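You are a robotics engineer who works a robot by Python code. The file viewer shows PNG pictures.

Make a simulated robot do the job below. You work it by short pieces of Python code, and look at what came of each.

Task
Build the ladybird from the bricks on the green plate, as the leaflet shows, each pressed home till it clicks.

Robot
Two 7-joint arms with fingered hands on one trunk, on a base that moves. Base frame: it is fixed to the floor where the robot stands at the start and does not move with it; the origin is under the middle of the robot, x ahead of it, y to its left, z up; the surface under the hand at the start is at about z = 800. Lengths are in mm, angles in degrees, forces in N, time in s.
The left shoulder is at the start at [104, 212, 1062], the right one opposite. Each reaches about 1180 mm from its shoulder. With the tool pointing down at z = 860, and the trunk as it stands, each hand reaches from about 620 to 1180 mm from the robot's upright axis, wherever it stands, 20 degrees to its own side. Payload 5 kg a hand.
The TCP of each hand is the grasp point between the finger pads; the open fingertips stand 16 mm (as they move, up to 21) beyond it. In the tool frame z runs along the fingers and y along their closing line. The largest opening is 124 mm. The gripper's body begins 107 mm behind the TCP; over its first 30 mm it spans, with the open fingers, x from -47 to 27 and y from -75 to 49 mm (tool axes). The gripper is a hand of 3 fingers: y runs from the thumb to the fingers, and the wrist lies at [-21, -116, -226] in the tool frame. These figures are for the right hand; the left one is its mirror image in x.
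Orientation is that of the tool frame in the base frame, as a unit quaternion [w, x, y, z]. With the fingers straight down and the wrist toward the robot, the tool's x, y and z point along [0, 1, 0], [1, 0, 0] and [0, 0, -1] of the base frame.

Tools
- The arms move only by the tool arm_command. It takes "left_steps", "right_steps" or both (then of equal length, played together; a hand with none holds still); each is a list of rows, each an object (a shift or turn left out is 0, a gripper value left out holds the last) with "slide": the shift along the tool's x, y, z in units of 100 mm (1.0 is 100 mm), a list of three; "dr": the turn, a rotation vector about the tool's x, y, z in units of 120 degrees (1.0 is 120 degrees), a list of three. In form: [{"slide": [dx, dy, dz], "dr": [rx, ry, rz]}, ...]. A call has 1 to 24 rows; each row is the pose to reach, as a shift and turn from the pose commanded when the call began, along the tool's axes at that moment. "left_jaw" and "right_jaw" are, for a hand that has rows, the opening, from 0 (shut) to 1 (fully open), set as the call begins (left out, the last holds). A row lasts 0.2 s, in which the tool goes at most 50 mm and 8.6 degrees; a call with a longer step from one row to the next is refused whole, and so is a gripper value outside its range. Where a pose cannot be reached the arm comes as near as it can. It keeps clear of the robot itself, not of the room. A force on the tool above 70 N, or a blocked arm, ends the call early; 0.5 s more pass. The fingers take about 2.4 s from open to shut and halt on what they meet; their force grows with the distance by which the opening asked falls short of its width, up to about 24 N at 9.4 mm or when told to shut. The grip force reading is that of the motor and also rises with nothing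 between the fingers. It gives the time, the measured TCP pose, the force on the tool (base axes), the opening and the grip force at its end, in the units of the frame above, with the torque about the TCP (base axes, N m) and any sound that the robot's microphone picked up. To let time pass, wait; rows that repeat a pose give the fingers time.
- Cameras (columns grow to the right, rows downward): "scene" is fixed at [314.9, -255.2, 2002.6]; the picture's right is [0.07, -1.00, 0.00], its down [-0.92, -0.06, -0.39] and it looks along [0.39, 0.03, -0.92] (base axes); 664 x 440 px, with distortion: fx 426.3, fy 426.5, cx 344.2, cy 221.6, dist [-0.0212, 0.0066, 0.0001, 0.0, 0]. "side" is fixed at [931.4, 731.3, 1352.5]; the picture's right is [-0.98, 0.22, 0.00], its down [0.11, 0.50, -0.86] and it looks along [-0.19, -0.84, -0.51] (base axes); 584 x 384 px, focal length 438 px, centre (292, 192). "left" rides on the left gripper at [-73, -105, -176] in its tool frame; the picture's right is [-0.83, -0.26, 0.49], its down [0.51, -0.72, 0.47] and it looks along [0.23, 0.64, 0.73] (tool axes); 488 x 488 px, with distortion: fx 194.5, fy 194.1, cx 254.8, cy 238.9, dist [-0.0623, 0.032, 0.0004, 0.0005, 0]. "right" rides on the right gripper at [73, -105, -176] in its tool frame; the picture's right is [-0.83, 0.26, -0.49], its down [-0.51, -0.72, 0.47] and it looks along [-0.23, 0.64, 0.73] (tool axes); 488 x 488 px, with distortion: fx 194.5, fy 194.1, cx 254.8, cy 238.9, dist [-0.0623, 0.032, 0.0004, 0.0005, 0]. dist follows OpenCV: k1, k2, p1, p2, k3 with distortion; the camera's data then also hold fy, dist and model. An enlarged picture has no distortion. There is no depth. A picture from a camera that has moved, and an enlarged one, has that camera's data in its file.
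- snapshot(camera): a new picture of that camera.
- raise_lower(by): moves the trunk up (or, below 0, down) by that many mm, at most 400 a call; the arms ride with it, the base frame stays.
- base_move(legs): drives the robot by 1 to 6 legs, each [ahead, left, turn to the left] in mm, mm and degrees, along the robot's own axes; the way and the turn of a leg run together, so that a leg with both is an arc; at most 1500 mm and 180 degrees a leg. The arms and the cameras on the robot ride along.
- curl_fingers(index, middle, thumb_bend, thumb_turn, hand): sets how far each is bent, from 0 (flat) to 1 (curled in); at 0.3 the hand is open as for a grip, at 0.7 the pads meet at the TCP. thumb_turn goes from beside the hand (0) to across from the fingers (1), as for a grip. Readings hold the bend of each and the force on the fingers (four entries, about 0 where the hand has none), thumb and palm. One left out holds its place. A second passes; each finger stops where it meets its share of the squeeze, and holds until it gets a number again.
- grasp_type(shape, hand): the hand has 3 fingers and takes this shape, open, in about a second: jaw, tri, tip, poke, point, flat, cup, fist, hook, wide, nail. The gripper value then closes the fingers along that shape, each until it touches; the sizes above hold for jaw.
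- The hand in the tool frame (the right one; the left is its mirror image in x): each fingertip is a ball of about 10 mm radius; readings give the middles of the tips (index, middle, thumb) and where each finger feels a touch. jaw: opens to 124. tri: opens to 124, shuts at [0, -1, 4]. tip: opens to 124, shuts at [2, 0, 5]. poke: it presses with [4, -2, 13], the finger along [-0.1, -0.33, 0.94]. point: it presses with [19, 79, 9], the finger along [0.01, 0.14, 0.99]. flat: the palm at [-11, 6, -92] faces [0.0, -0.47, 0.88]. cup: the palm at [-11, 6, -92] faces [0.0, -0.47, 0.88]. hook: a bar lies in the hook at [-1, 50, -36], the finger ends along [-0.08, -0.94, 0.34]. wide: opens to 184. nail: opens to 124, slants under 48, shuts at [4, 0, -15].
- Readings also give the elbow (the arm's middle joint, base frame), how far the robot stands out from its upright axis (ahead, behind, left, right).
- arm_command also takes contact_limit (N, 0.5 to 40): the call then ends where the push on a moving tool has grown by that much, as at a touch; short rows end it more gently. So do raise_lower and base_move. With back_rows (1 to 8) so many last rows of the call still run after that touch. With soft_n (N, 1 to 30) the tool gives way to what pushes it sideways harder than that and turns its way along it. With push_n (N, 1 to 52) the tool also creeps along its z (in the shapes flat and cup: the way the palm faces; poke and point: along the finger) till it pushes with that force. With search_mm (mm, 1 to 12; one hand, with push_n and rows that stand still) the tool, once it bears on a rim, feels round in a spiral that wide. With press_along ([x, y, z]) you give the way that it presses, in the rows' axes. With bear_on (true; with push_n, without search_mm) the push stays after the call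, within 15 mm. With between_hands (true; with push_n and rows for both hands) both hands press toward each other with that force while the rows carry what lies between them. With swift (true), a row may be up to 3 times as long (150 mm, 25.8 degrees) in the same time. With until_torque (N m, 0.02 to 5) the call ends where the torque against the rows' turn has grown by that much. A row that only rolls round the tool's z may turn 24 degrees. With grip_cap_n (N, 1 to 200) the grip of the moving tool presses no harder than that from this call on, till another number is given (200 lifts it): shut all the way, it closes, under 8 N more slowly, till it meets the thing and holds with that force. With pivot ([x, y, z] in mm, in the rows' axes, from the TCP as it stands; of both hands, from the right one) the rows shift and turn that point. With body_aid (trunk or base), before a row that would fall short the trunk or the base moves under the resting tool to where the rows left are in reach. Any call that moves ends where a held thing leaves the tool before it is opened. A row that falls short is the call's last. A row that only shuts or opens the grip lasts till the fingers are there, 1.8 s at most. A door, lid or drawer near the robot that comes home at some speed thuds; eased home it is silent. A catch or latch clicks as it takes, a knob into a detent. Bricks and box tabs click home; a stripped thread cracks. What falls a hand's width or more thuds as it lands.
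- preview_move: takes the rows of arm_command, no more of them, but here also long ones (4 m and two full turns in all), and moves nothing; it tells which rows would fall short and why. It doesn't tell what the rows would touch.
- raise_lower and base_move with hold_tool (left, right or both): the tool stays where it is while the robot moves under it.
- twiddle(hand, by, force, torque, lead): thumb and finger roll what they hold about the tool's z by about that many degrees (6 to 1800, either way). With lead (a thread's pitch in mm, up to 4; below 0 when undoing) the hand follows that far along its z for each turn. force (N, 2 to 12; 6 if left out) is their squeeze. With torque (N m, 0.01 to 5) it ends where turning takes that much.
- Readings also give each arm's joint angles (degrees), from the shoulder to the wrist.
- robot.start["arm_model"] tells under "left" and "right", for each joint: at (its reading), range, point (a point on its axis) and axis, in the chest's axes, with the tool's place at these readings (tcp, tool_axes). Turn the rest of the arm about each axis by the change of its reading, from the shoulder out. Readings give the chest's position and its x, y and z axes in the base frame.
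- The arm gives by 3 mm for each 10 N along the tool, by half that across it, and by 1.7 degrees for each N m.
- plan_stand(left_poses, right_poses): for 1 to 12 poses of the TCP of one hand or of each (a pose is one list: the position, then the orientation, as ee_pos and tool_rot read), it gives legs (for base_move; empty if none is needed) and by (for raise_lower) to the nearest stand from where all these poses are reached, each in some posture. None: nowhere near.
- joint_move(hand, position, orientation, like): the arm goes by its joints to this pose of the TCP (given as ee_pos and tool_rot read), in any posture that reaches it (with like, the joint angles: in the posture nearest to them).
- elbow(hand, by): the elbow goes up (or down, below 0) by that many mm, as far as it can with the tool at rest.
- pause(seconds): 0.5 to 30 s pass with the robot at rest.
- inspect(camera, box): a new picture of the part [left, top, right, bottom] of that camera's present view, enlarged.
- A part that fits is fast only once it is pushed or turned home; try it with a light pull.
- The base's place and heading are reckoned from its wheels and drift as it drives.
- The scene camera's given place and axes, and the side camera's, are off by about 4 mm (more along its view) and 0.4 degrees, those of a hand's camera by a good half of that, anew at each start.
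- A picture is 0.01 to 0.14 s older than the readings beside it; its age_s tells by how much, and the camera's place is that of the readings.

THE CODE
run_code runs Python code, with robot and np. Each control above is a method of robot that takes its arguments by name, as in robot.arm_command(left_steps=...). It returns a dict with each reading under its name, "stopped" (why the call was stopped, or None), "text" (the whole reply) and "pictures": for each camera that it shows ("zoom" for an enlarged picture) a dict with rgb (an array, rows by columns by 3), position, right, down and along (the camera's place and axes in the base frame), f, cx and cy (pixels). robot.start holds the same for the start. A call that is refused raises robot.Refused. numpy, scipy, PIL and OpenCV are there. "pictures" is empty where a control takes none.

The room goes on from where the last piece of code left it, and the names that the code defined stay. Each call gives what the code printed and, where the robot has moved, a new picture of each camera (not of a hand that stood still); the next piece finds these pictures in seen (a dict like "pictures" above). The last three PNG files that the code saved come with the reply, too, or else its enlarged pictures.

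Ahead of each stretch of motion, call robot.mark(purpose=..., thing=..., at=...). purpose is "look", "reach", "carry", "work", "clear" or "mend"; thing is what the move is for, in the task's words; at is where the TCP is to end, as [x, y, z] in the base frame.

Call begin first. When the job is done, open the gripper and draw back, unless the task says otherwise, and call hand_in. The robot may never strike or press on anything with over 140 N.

Request:
begin()

```text
The code runs in /workdir/runs/start0.
t: 0.0
left_ee_pos: [663.4, 228.8, 1025.6]
left_tool_rot: [0.0, 0.707, 0.707, 0.0]
left_contact_force: [-0.6, 0.0, -0.3]
left_moment: [-0.02, 0.0, -0.03]
left_grip_width: 123.8
left_grasp_force: 0.1
left_shape: jaw
left_bend: [0.3, 0.3, 0.3, 0.97]
left_finger forces: [0.0, 0.0, 0.1, 0.0, 0.0, 0.0]
left_fingertips: [[-8.9, 71.1, 4.6], [16.2, 71.0, 5.5], [0.2, -72.0, 1.3]]
left_joint angles: [102.4, 46.6, -29.9, 125.8, 60.8, -115.2, 51.0]
left_elbow: [426.9, 546.4, 944.4]
right_ee_pos: [613.1, -303.7, 1023.4]
right_tool_rot: [0.0, 0.707, 0.707, 0.0]
right_contact_force: [-0.4, 1.1, -0.4]
right_moment: [0.0, -0.04, -0.01]
right_grip_width: 123.6
right_grasp_force: 0.1
right_shape: jaw
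right_bend: [0.3, 0.3, 0.3, 0.97]
right_finger forces: [0.1, 0.1, 0.0, 0.1, 0.0, 0.0]
right_fingertips: [[8.6, 70.7, 3.7], [-16.0, 71.8, 5.2], [-0.1, -71.8, 1.6]]
right_joint angles: [98.9, 62.8, -26.6, 130.6, -108.8, 106.1, -130.2]
right_elbow: [326.0, -629.4, 980.8]
trunk travel left (down, up): [-250.0, 313.0]
robot x, y, heading: [0.5, 1.9, 0.2]
stands out: [759.0, 300.0, 642.0, 725.0]
chest position: [88.1, 0.1, 1073.2]
chest axes: [[0.7946, 0.0, -0.6072], [0.0, 1.0, 0.0], [0.6072, 0.0, 0.7946]]
at 0 s; pictures: scene, right, left, side
```

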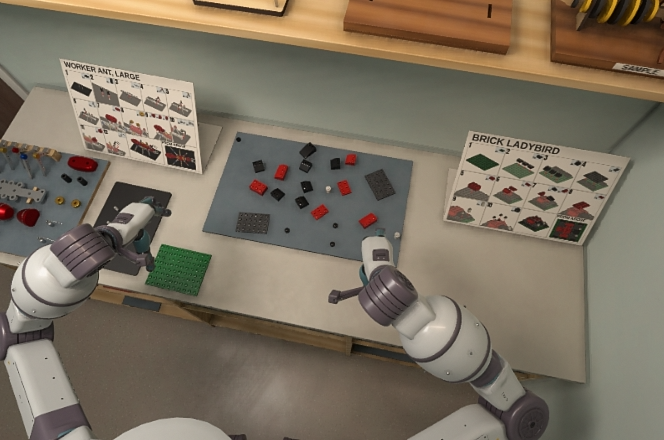

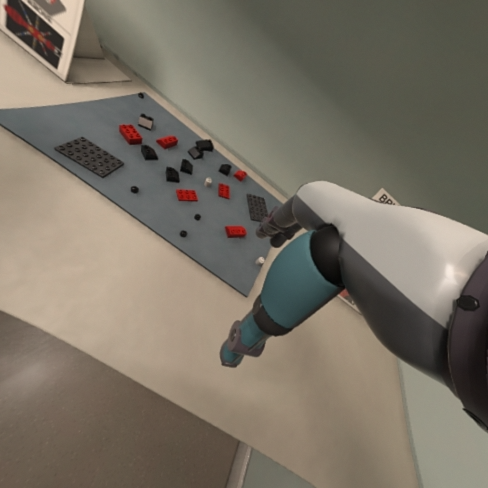

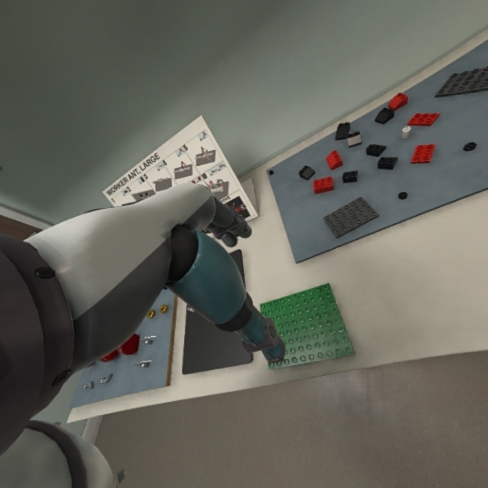

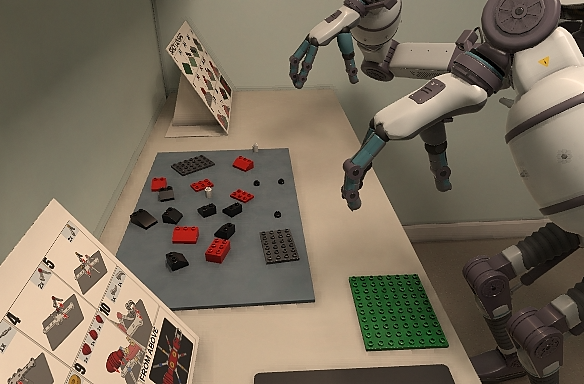

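```python
from PIL import Image
import os
print(os.getcwd())
def save(p,name,scale=1):
    im=Image.fromarray(p['rgb'] if isinstance(p,dict) else p)
    if scale!=1: im=im.resize((int(im.width*scale),int(im.height*scale)),Image.LANCZOS)
    im.save(name)
r=robot.inspect(camera='scene',box=[435,120,640,255])
print(r['text']); z=r['pictures']['zoom']; print({k:(v if k!='rgb' else v.shape) for k,v in z.items()})
save(z,'leaf.png')
print(robot.start.keys())
print(robot.start['arm_model'])
```

```text
/workdir/runs/start0
3.20 times; it has an f, cx and cy of its own
{'position': array([ 314.9, -255.2, 2002.6]), 'right': array([ 0.0679, -0.9977,  0.    ]), 'down': array([-0.9175, -0.0624, -0.3929]), 'along': array([ 0.392 ,  0.0267, -0.9196]), 'f': 1362.2, 'cx': -290.5, 'cy': 330.2, 'age_s': 0.038, 'rgb': (441, 664, 3)}
dict_keys(['stopped', 'text', 't', 'left_ee_pos', 'left_tool_rot', 'left_contact_force', 'left_moment', 'left_grip_width', 'left_grasp_force', 'left_shape', 'left_bend', 'left_finger forces', 'left_fingertips', 'left_joint angles', 'left_elbow', 'right_ee_pos', 'right_tool_rot', 'right_contact_force', 'right_moment', 'right_grip_width', 'right_grasp_force', 'right_shape', 'right_bend', 'right_finger forces', 'right_fingertips', 'right_joint angles', 'right_elbow', 'trunk travel left (down, up)', 'robot x, y, heading', 'stands out', 'chest position', 'chest axes', 'pictures', 'arm_model'])
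{'left': {'at': [102.35, 46.62, -29.92, 125.85, 60.83, -115.17, 51.0], 'range': [[-66.0, 170.0], [-23.0, 147.0], [-147.0, 147.0], [2.0, 144.0], [-164.0, 164.0], [-115.0, 115.0], [-172.0, 172.0]], 'point': [[20.0, 127.9, 0.0], [20.0, 211.7, 0.0], [116.3, 316.0, 21.1], [347.0, 547.2, 103.5], [333.9, 461.7, 220.9], [257.0, 250.5, 420.0], [309.9, 250.5, 405.2]], 'axis': [[0.0, -1.0, 0.0], [-0.2139, 0.0, 0.9768], [-0.6709, -0.7269, -0.1469], [0.7221, -0.5953, -0.3524], [0.2561, 0.7033, -0.6631], [-0.2092, -0.6294, -0.7484], [-0.9631, 0.0, 0.2692]], 'slides': [False, False, False, False, False, False, False], 'tcp': [485.9, 229.2, 311.1], 'tool_axes': [[-0.0001, 1.0, 0.0], [0.7946, 0.0001, 0.6071], [0.6071, 0.0, -0.7946]]}, 'right': {'at': [98.87, 62.84, -26.57, 130.64, -108.82, 106.08, -130.17], 'range': [[-66.0, 170.0], [-23.0, 147.0], [-147.0, 147.0], [2.0, 144.0], [-164.0, 164.0], [-115.0, 115.0], [-172.0, 172.0]], 'point': [[20.0, -128.0, 0.0], [20.0, -211.7, 0.0], [84.7, -339.4, 10.1], [244.9, -630.1, 67.6], [249.1, -545.7, 186.5], [219.0, -325.2, 388.0], [272.0, -325.2, 373.3]], 'axis': [[0.0, -1.0, 0.0], [0.1542, 0.0, -0.988], [0.451, -0.8897, 0.0704], [-0.8552, -0.4083, 0.3193], [-0.1, 0.7345, 0.6712], [-0.2054, 0.6449, -0.7362], [0.9632, -0.0002, -0.2689]], 'slides': [False, False, False, False, False, False, False], 'tcp': [448.0, -303.9, 279.2], 'tool_axes': [[0.0002, 1.0, -0.0003], [0.7944, 0.0001, 0.6074], [0.6074, -0.0003, -0.7944]]}}
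at 0 s; pictures: leaf.png
```

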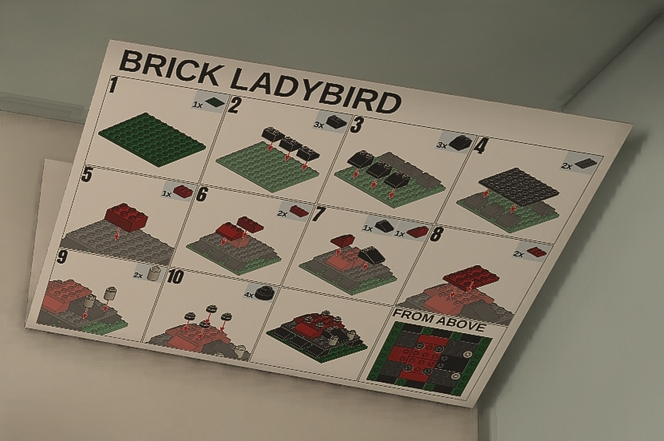

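```python
def zoom(cam,box,name=None,scale=1):
    r=robot.inspect(camera=cam,box=box); z=r['pictures']['zoom']
    if name: save(z,name,scale)
    return z
z1=zoom('scene',[455,140,555,206],'a.png',2)
z2=zoom('scene',[530,150,630,216],'b.png',2)
z3=zoom('scene',[442,170,542,236],'c.png',2)
```

```text
at 0 s; pictures: a.png, b.png, c.png
```

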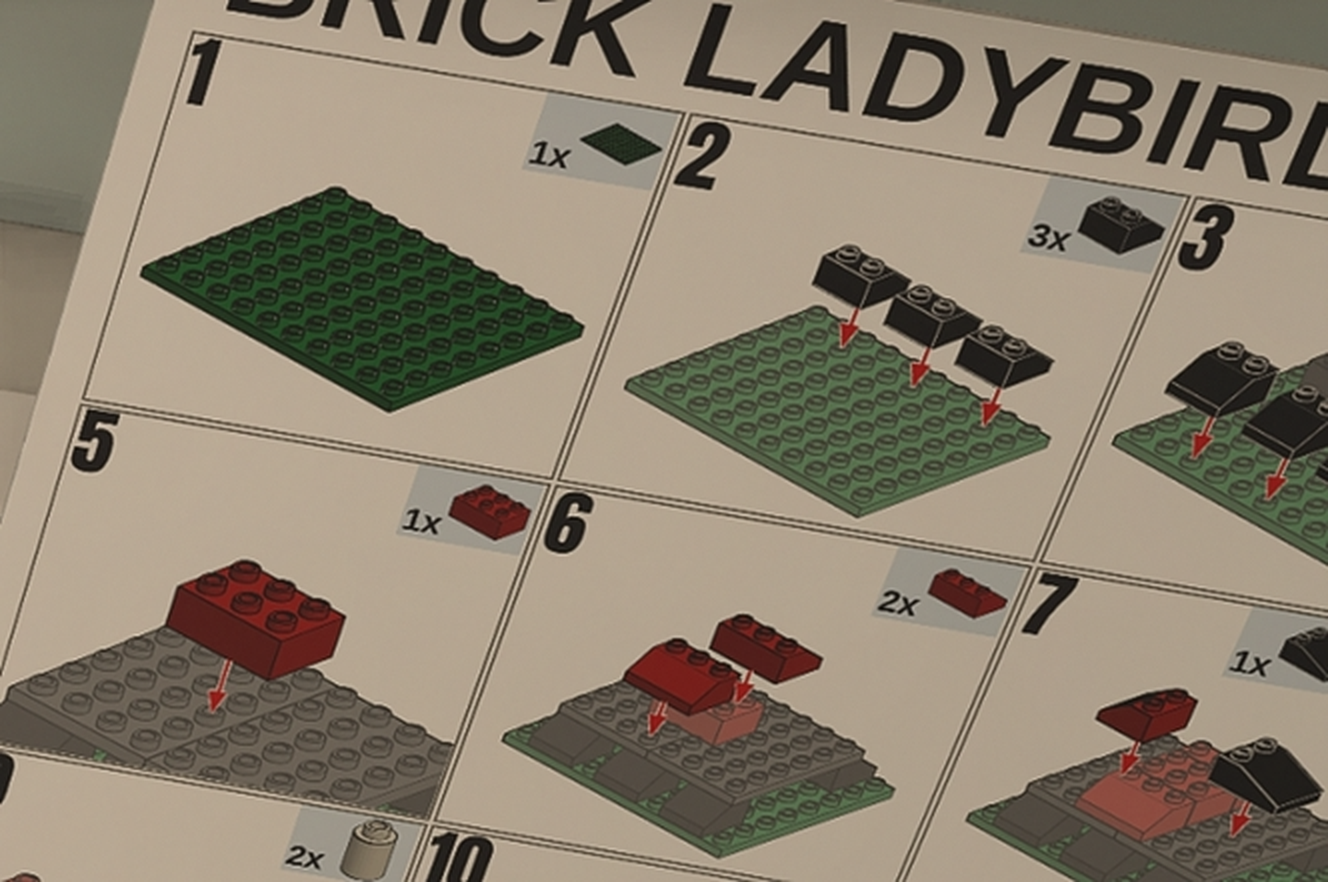

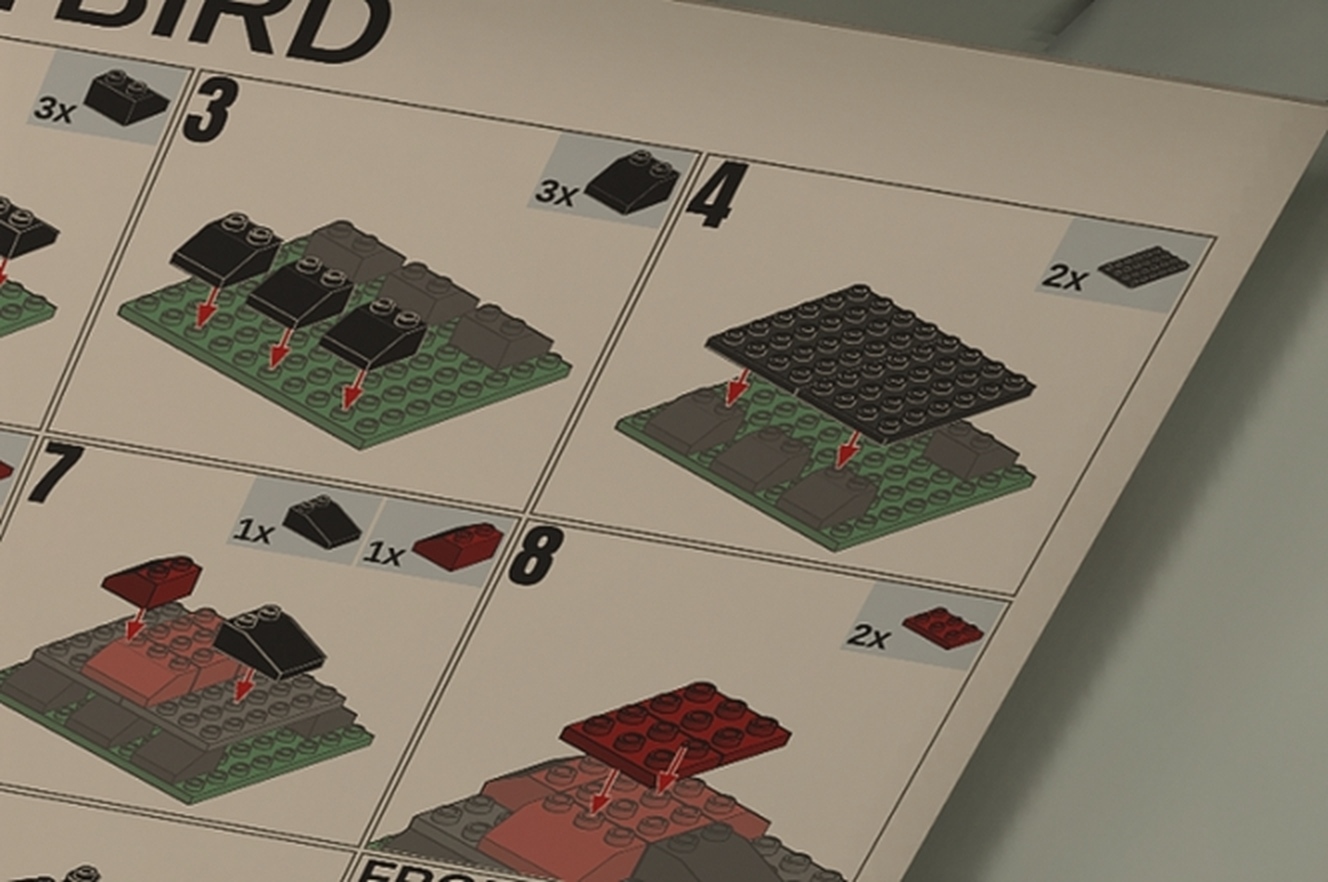

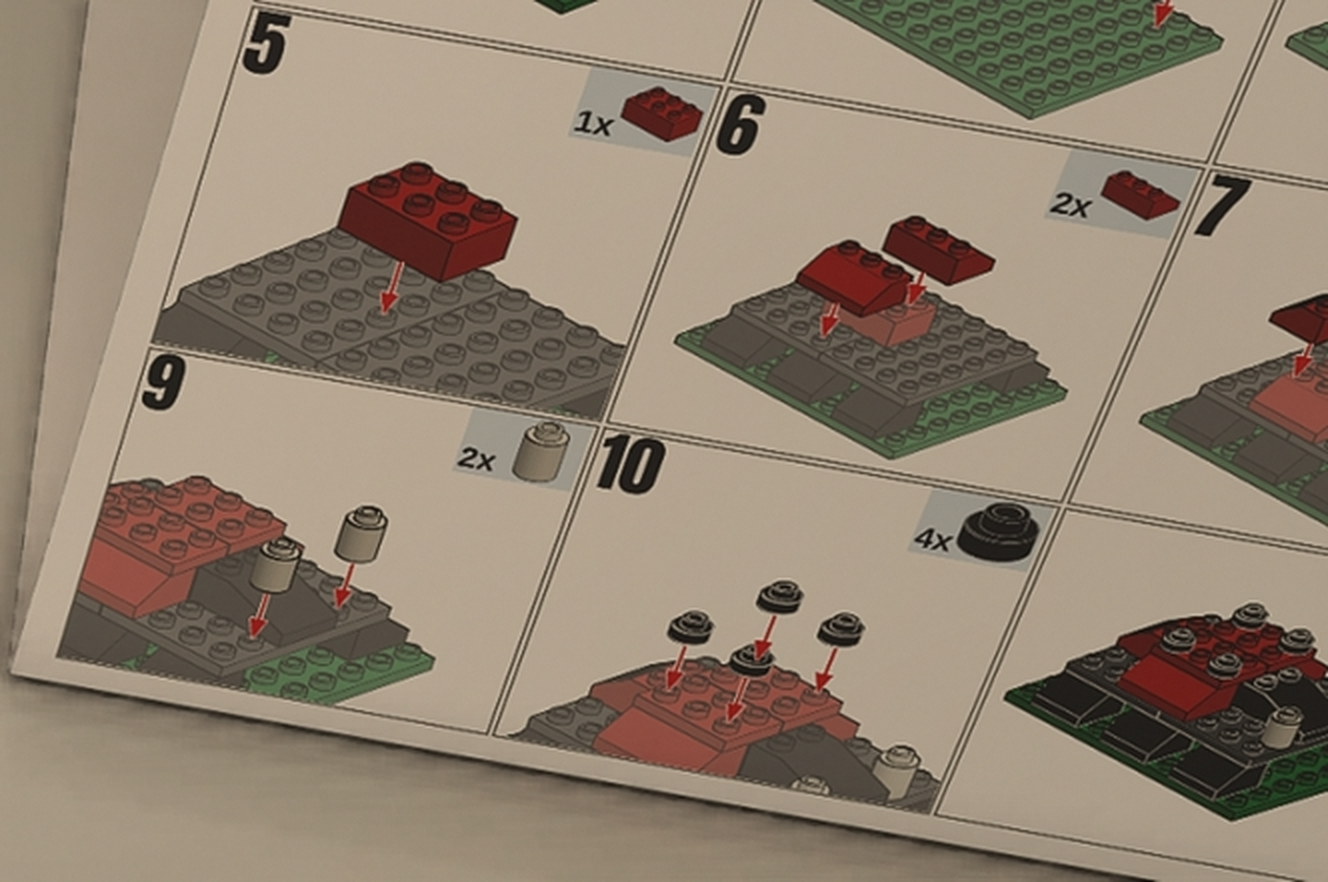

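```python
import cv2
def proj(p,X):
    X=np.asarray(X,float); d=X-p['position']
    x=d@p['right']; y=d@p['down']; zz=d@p['along']
    u=x/zz; v=y/zz
    if 'dist' in p and p['dist'] is not None:
        k1,k2,p1,p2,k3=p['dist']; r2=u*u+v*v; k=1+k1*r2+k2*r2*r2+k3*r2**3
        u,v=u*k+2*p1*u*v+p2*(r2+2*u*u), v*k+p1*(r2+2*v*v)+2*p2*u*v
    return np.stack([p['f']*u+p['cx'],p.get('fy',p['f'])*v+p['cy']],-1)
def ray(p,uv):
    uv=np.asarray(uv,float)
    u=(uv[...,0]-p['cx'])/p['f']; v=(uv[...,1]-p['cy'])/p.get('fy',p['f'])
    if 'dist' in p and p['dist'] is not None:
        sh=u.shape
        o=cv2.undistortPoints(np.stack([u,v],-1).reshape(-1,1,2),np.eye(3),np.array(p['dist'],float)).reshape(sh+(2,))
        u,v=o[...,0],o[...,1]
    d=u[...,None]*p['right']+v[...,None]*p['down']+p['along']
    return d/np.linalg.norm(d,axis=-1,keepdims=True)
def hit(p,uv,z):
    d=ray(p,uv); t=(z-p['position'][2])/d[...,2]
    return p['position']+d*t[...,None]
print({k:(v if k!='rgb' else v.shape) for k,v in robot.start['pictures']['scene'].items()})
# corners of the leaflet in first zoom
c=np.array([[108,40],[632,122],[473,407],[25,326]],float)
cn=(c-[z['cx'],z['cy']])/z['f']
W,H=2800,2000
Hm=cv2.getPerspectiveTransform(np.float32([[0,0],[W,0],[W,H],[0,H]]),np.float32(cn))
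acc=np.zeros((H,W,3));wt=np.zeros((H,W))
for x0 in range(435,600,35):
  for y0 in range(120,220,28):
    zz=zoom('scene',[x0,y0,x0+90,y0+60])
    K=np.array([[zz['f'],0,zz['cx']],[0,zz['f'],zz['cy']],[0,0,1]])
    M=K@Hm
    im=cv2.warpPerspective(zz['rgb'].astype(np.float32),M,(W,H),flags=cv2.INTER_CUBIC|cv2.WARP_INVERSE_MAP)
    m=np.zeros(zz['rgb'].shape[:2],np.float32); m[4:-4,4:-4]=1
    m=cv2.warpPerspective(m,M,(W,H),flags=cv2.INTER_NEAREST|cv2.WARP_INVERSE_MAP)
    acc+=im*m[...,None]; wt+=m
leaf=np.clip(acc/np.maximum(wt,1)[...,None],0,255)
leaf=(255*(np.clip(leaf/200,0,1))**0.7).astype(np.uint8)
save(leaf,'leaf.png',0.5)
```

```text
{'position': array([ 314.9, -255.2, 2002.6]), 'right': array([ 0.0679, -0.9977,  0.    ]), 'down': array([-0.9175, -0.0624, -0.3929]), 'along': array([ 0.392 ,  0.0267, -0.9196]), 'f': 426.3, 'cx': 344.2, 'cy': 221.6, 'fy': 426.5, 'dist': array([-0.0212,  0.0066,  0.0001,  0.    ,  0.    ]), 'model': 'radial', 'age_s': 0.038, 'rgb': (440, 664, 3)}
Traceback (most recent call last):
  File "code3", line 32, in <module>
    zz=zoom('scene',[x0,y0,x0+90,y0+60])
  File "code2", line 3, in zoom
    r=robot.inspect(camera=cam,box=box); z=r['pictures']['zoom']
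Refused: 665 is not a number from 0 to 664
at 0 s; pictures: 019_zoom.png, 020_zoom.png, 021_zoom.png
```

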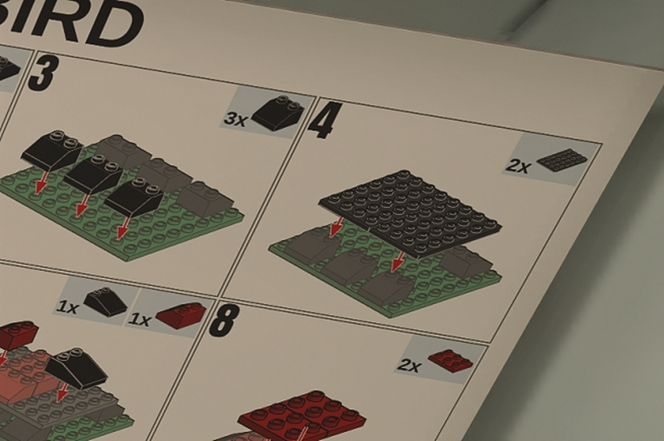

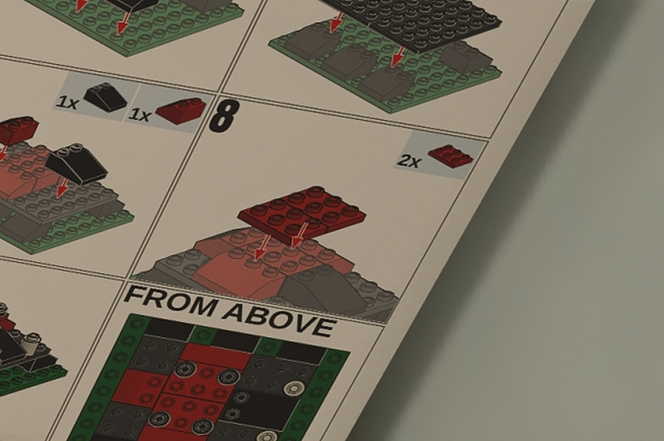

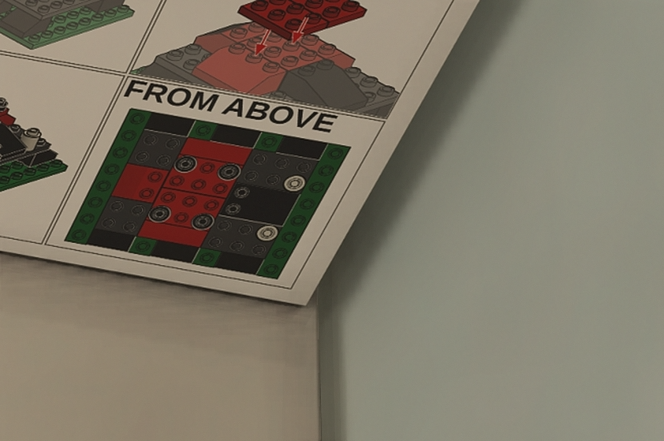

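```python
leaf=np.clip(acc/np.maximum(wt,1)[...,None],0,255)
leaf=(255*(np.clip(leaf/200,0,1))**0.65).astype(np.uint8)
save(leaf,'leaf.png',0.5)
save(leaf[250:850,0:1400],'a.png')
save(leaf[250:850,1400:2800],'b.png')
```

```text
at 0 s; pictures: leaf.png, a.png, b.png
```

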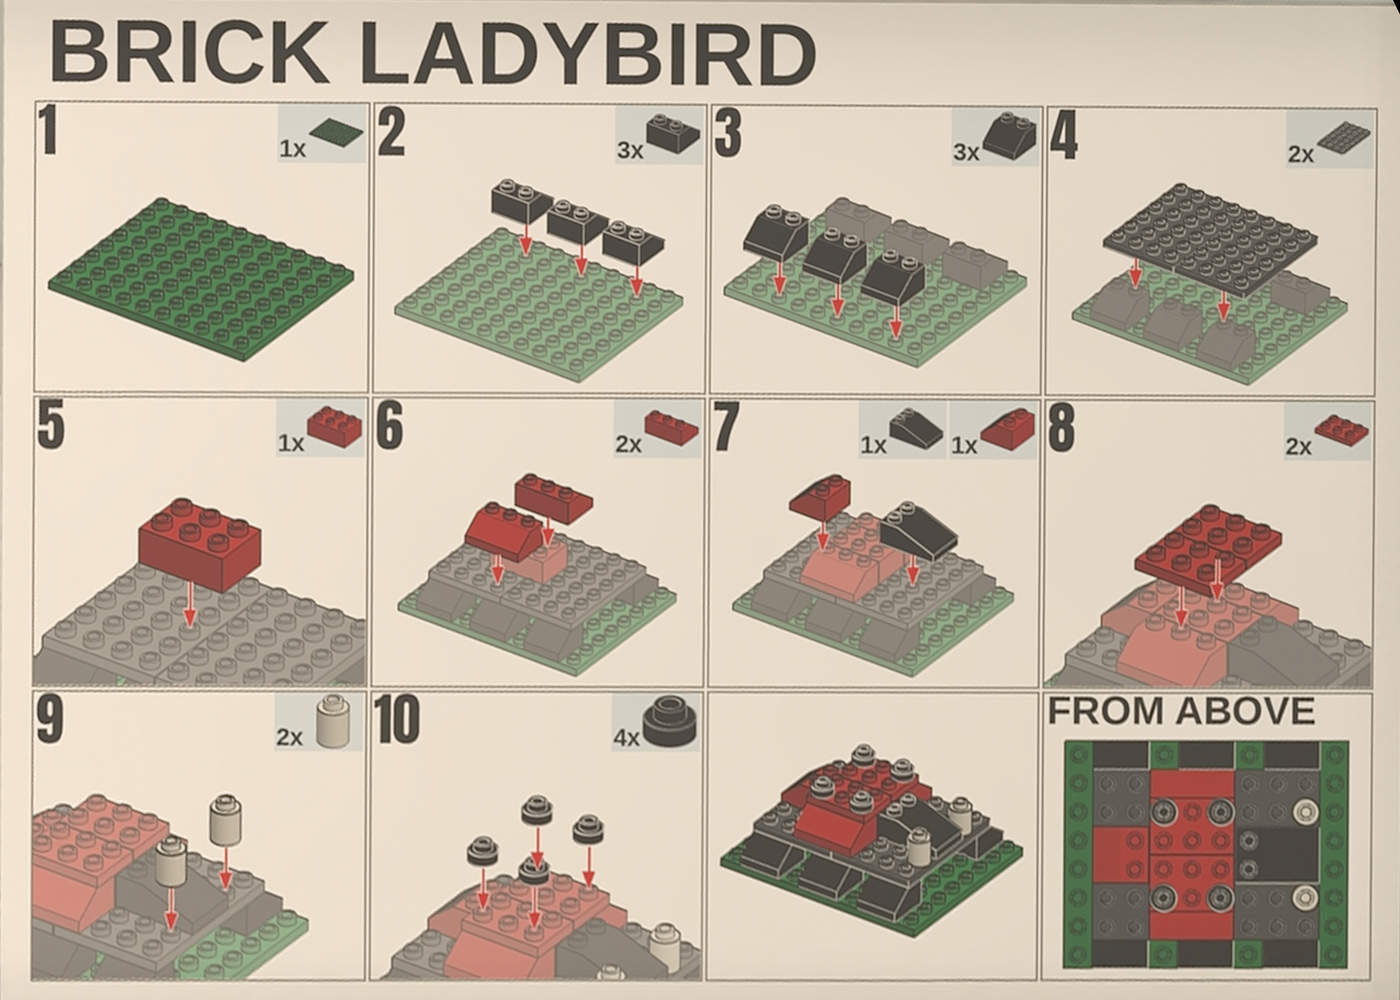

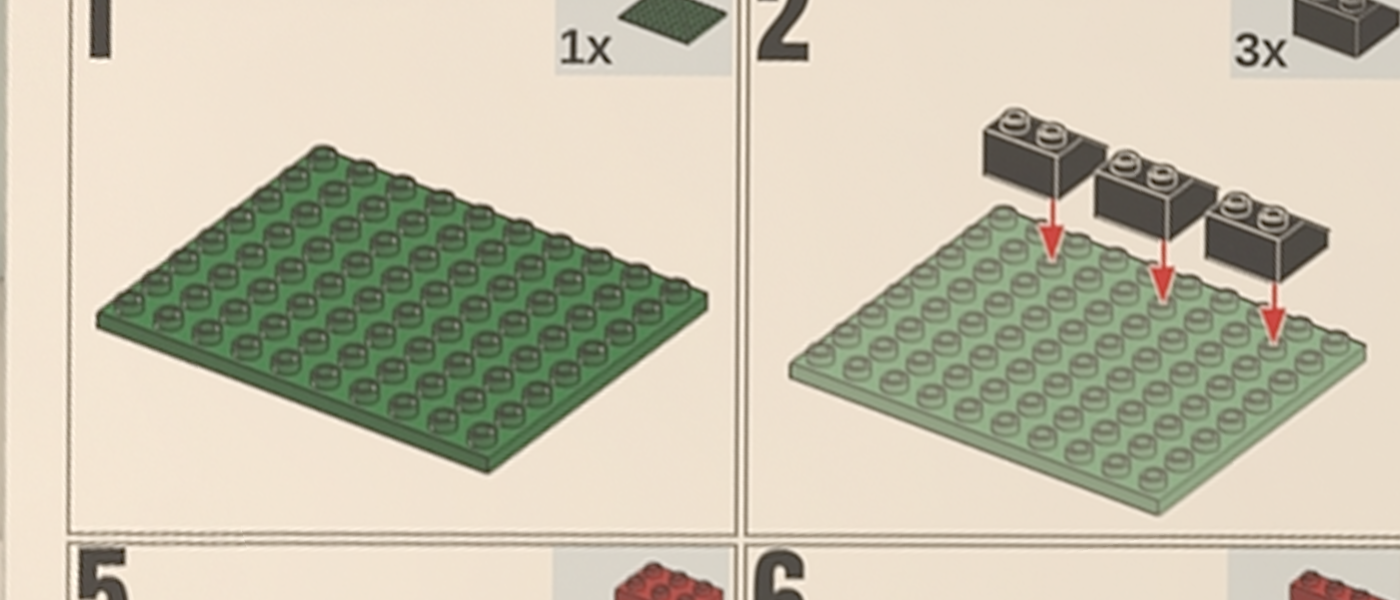

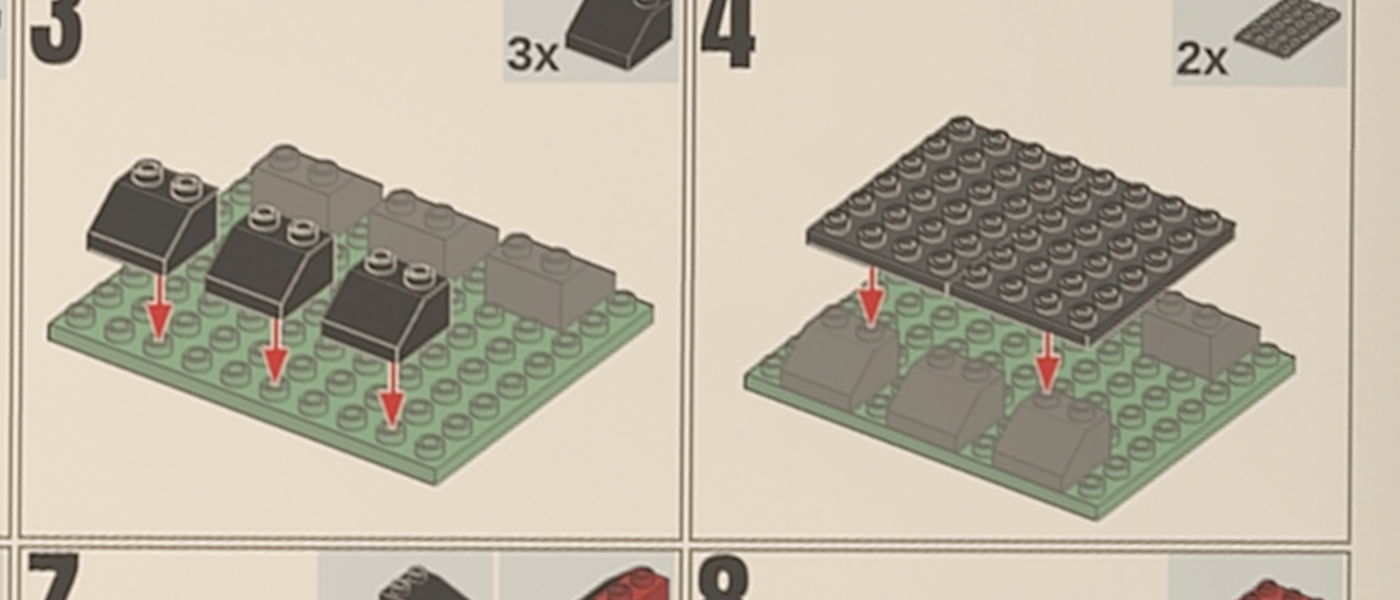

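```python
save(leaf[780:1390,50:1420],'a.png')
save(leaf[780:1390,1400:2770],'b.png')
save(leaf[1370:1980,1400:2770],'c.png',1.2)
```

```text
at 0 s; pictures: a.png, b.png, c.png
```

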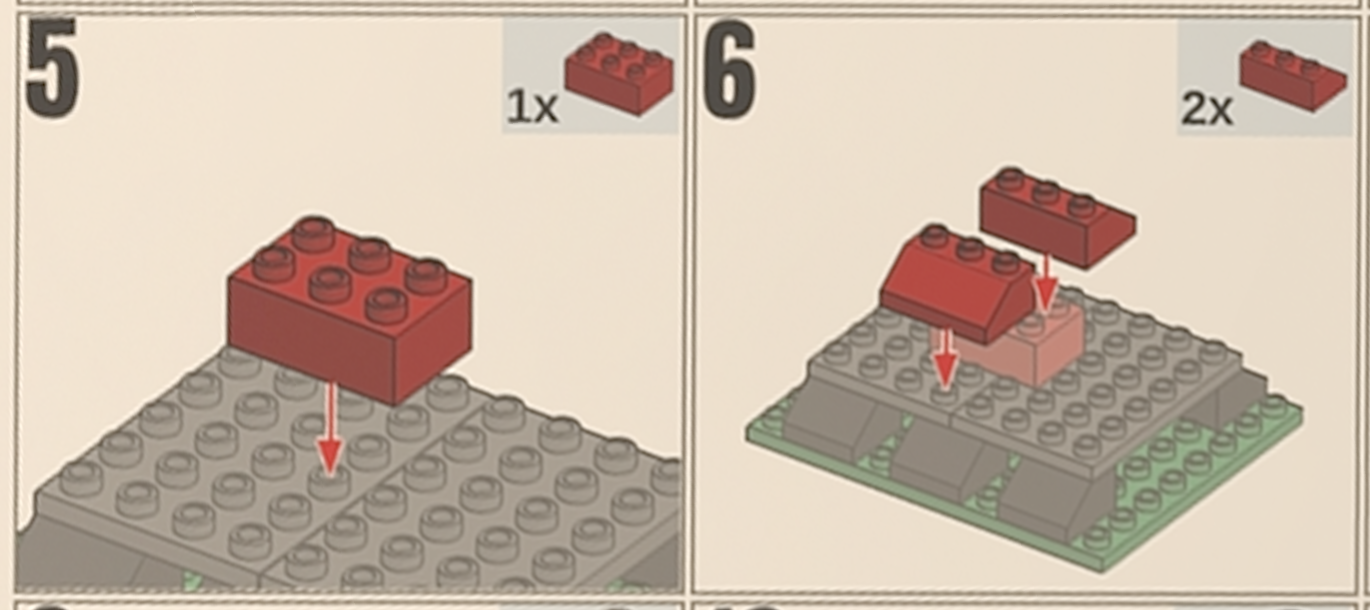

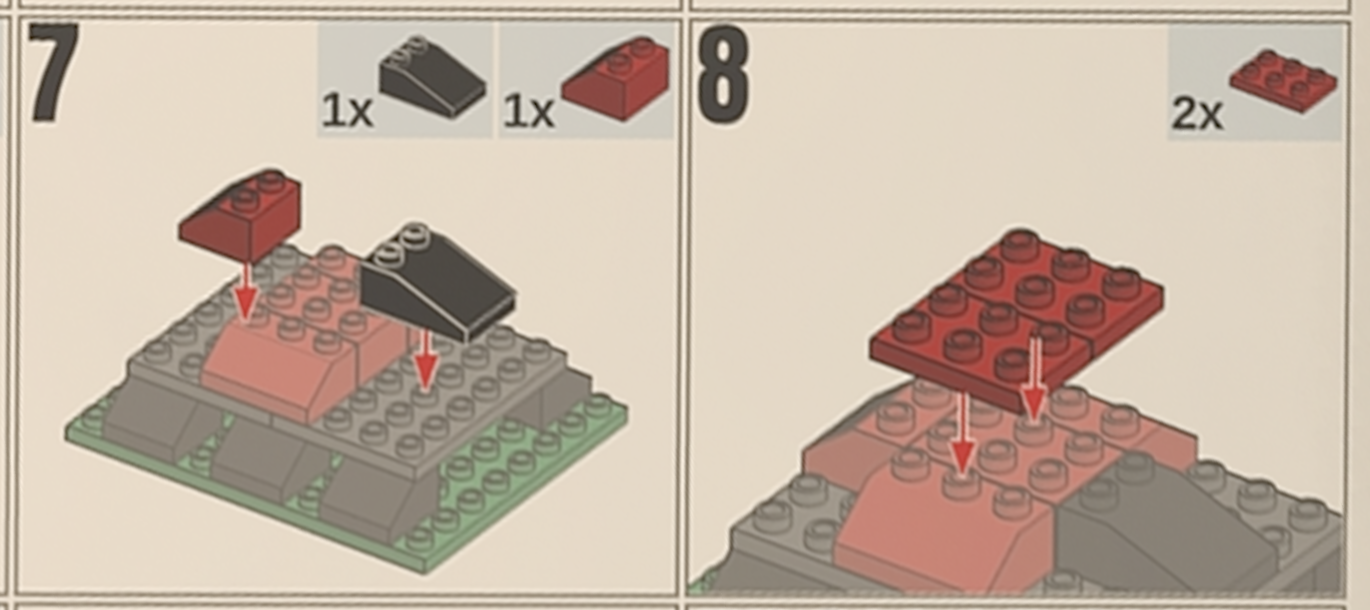

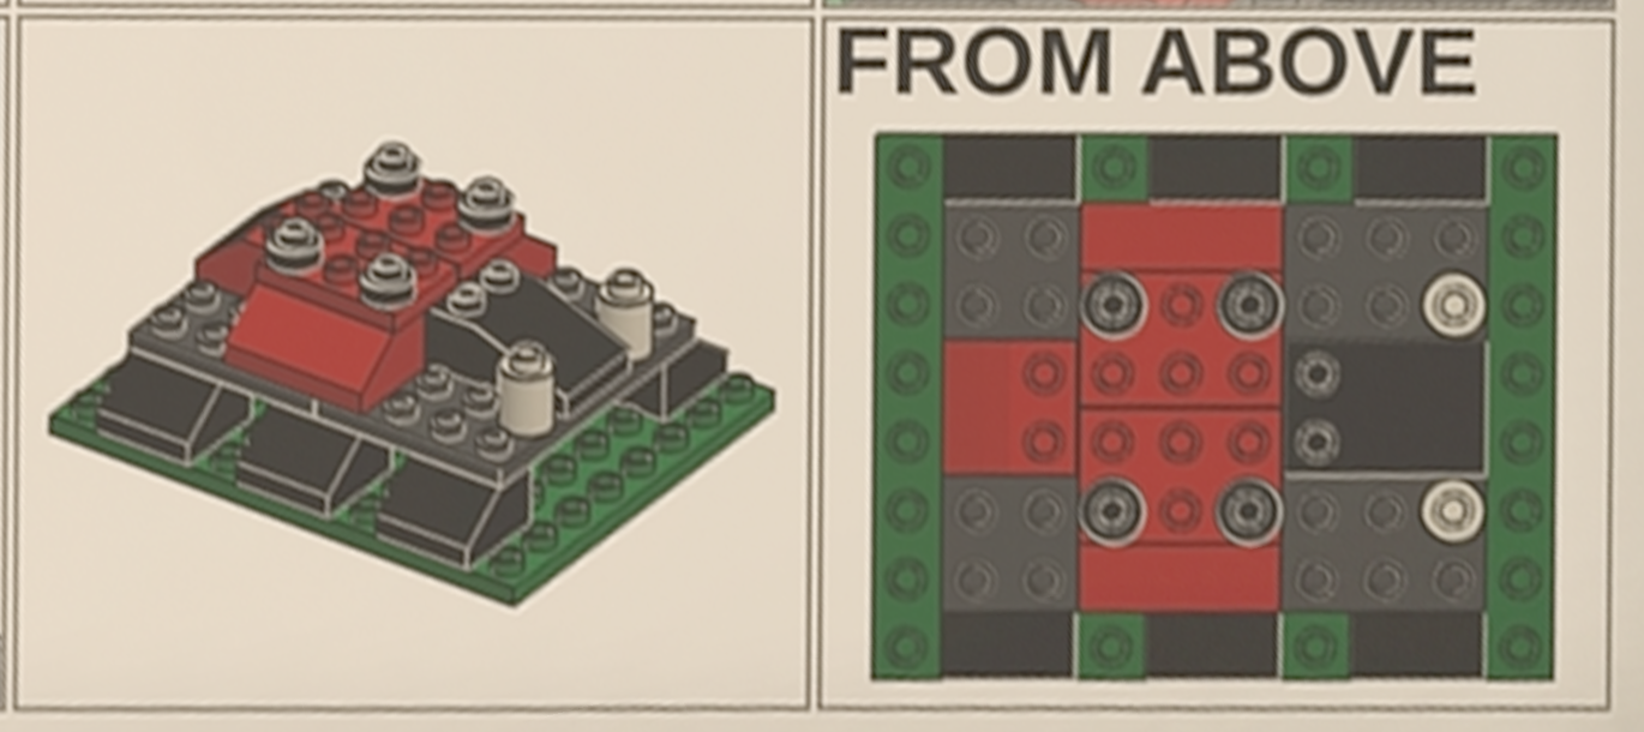

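```python
def bright(im,g=0.6,m=220): return (255*(np.clip(im/m,0,1))**g).astype(np.uint8)
za=zoom('scene',[225,128,335,201]); save(bright(za['rgb']),'a.png',2)
zb=zoom('scene',[305,135,415,208]); save(bright(zb['rgb']),'b.png',2)
zc=zoom('scene',[200,120,420,266]); save(bright(zc['rgb']),'c.png',2)
```

```text
at 0 s; pictures: a.png, b.png, c.png
```

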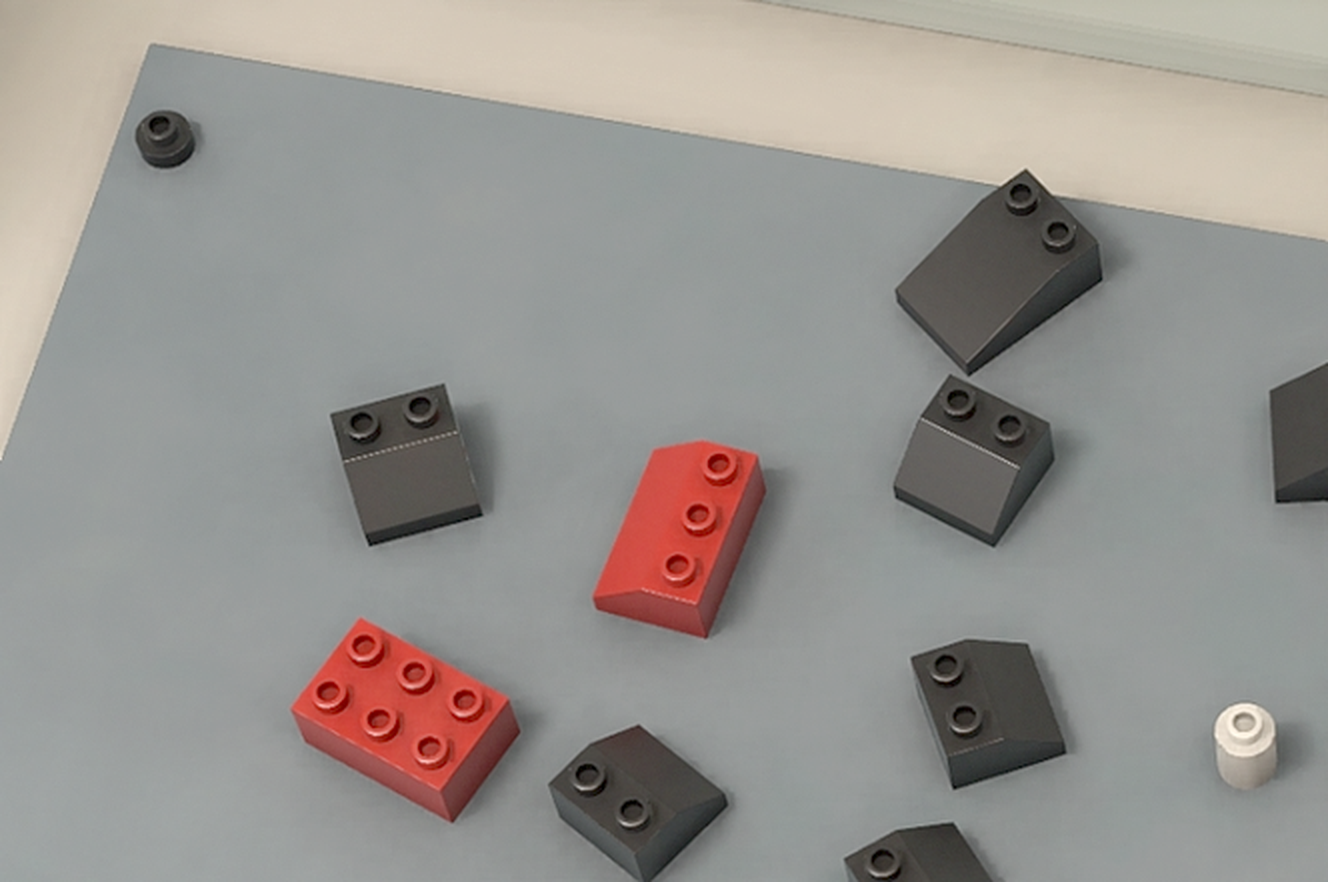

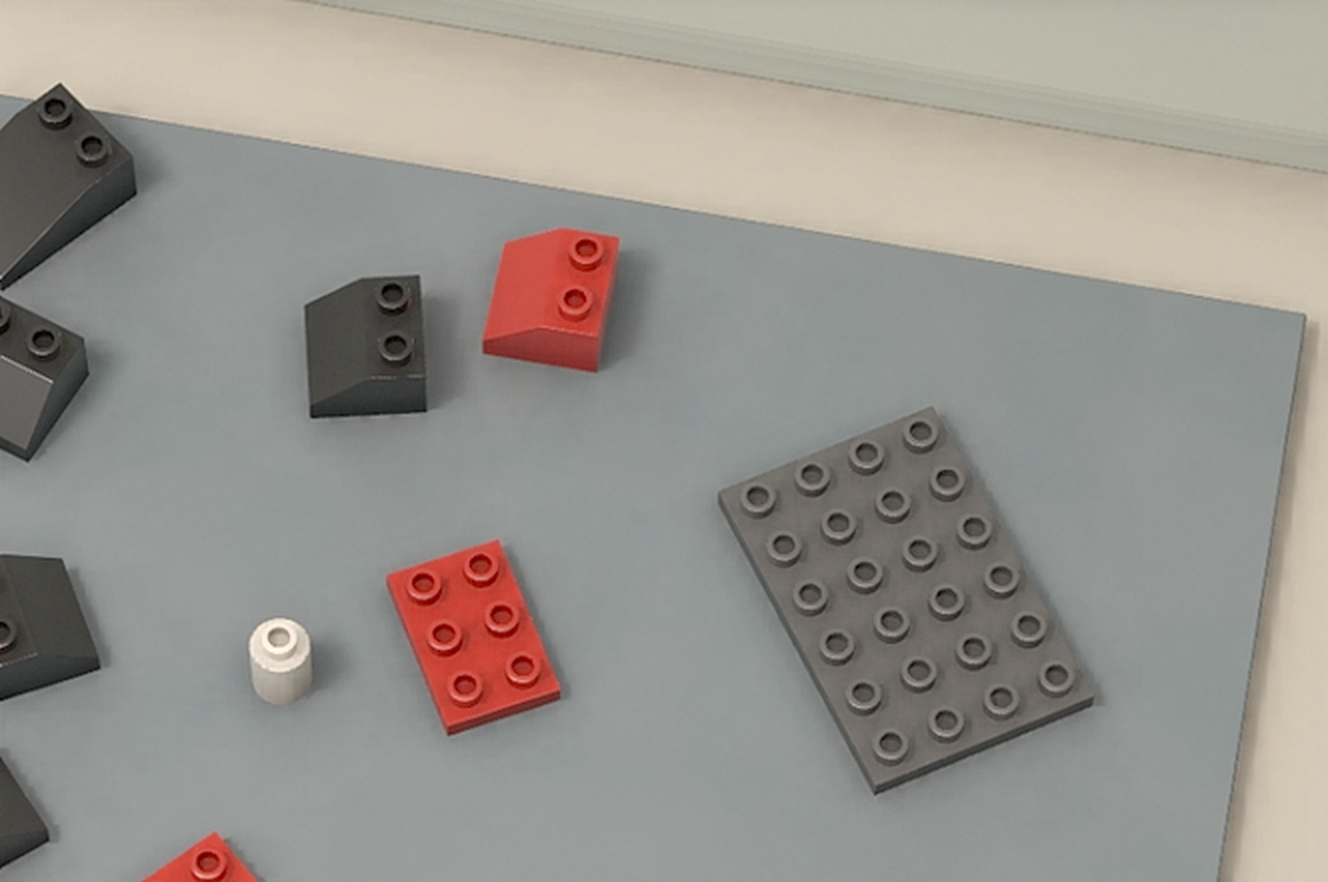

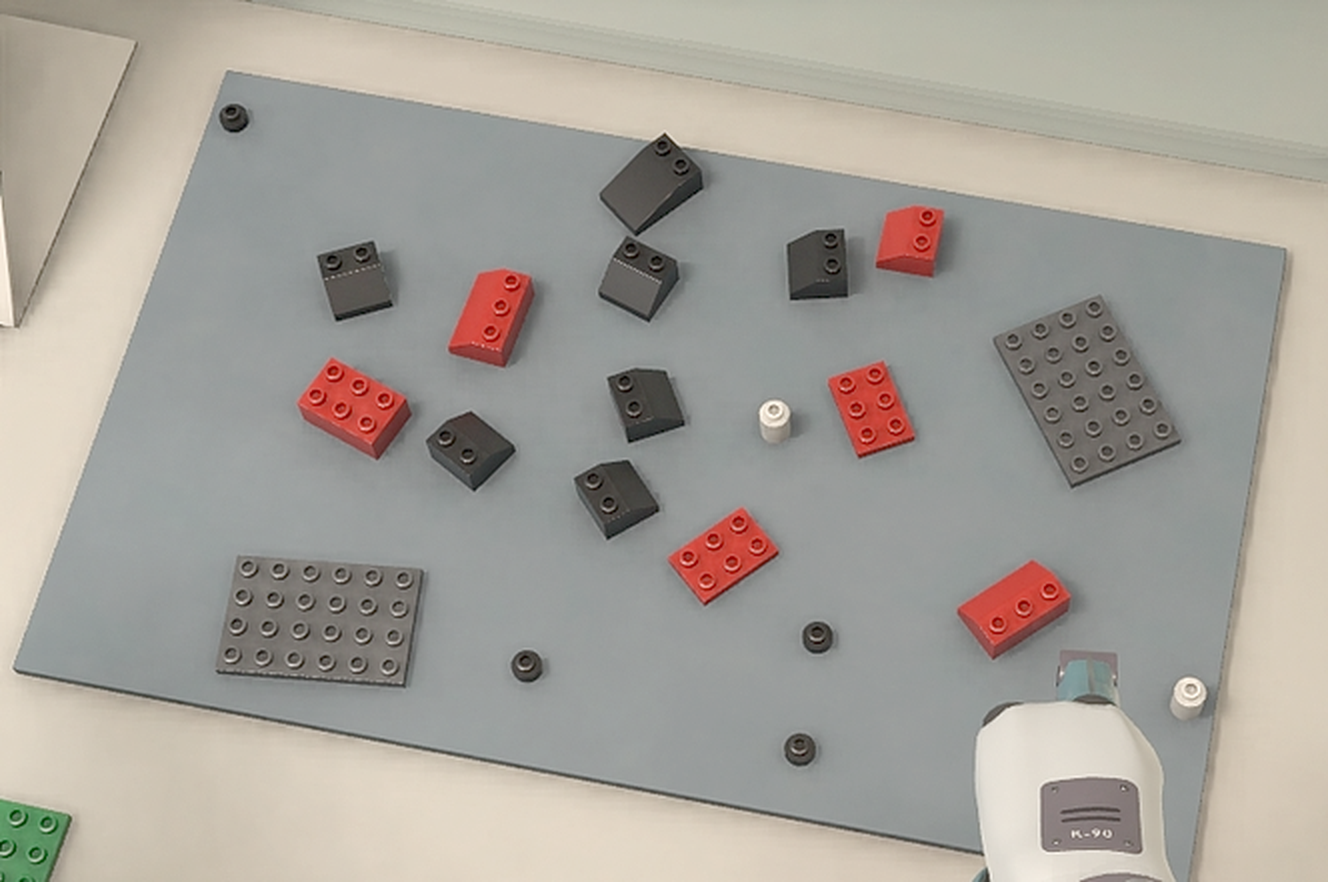

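```python
zg=zoom('scene',[125,232,235,305]); save(bright(zg['rgb']),'a.png',2)
zs=zoom('side',[330,262,470,354]); save(bright(zs['rgb']),'b.png',2)
zl=zoom('left',[250,270,360,380]); save(bright(zl['rgb']),'c.png',2)
```

```text
at 0 s; pictures: a.png, b.png, c.png
```

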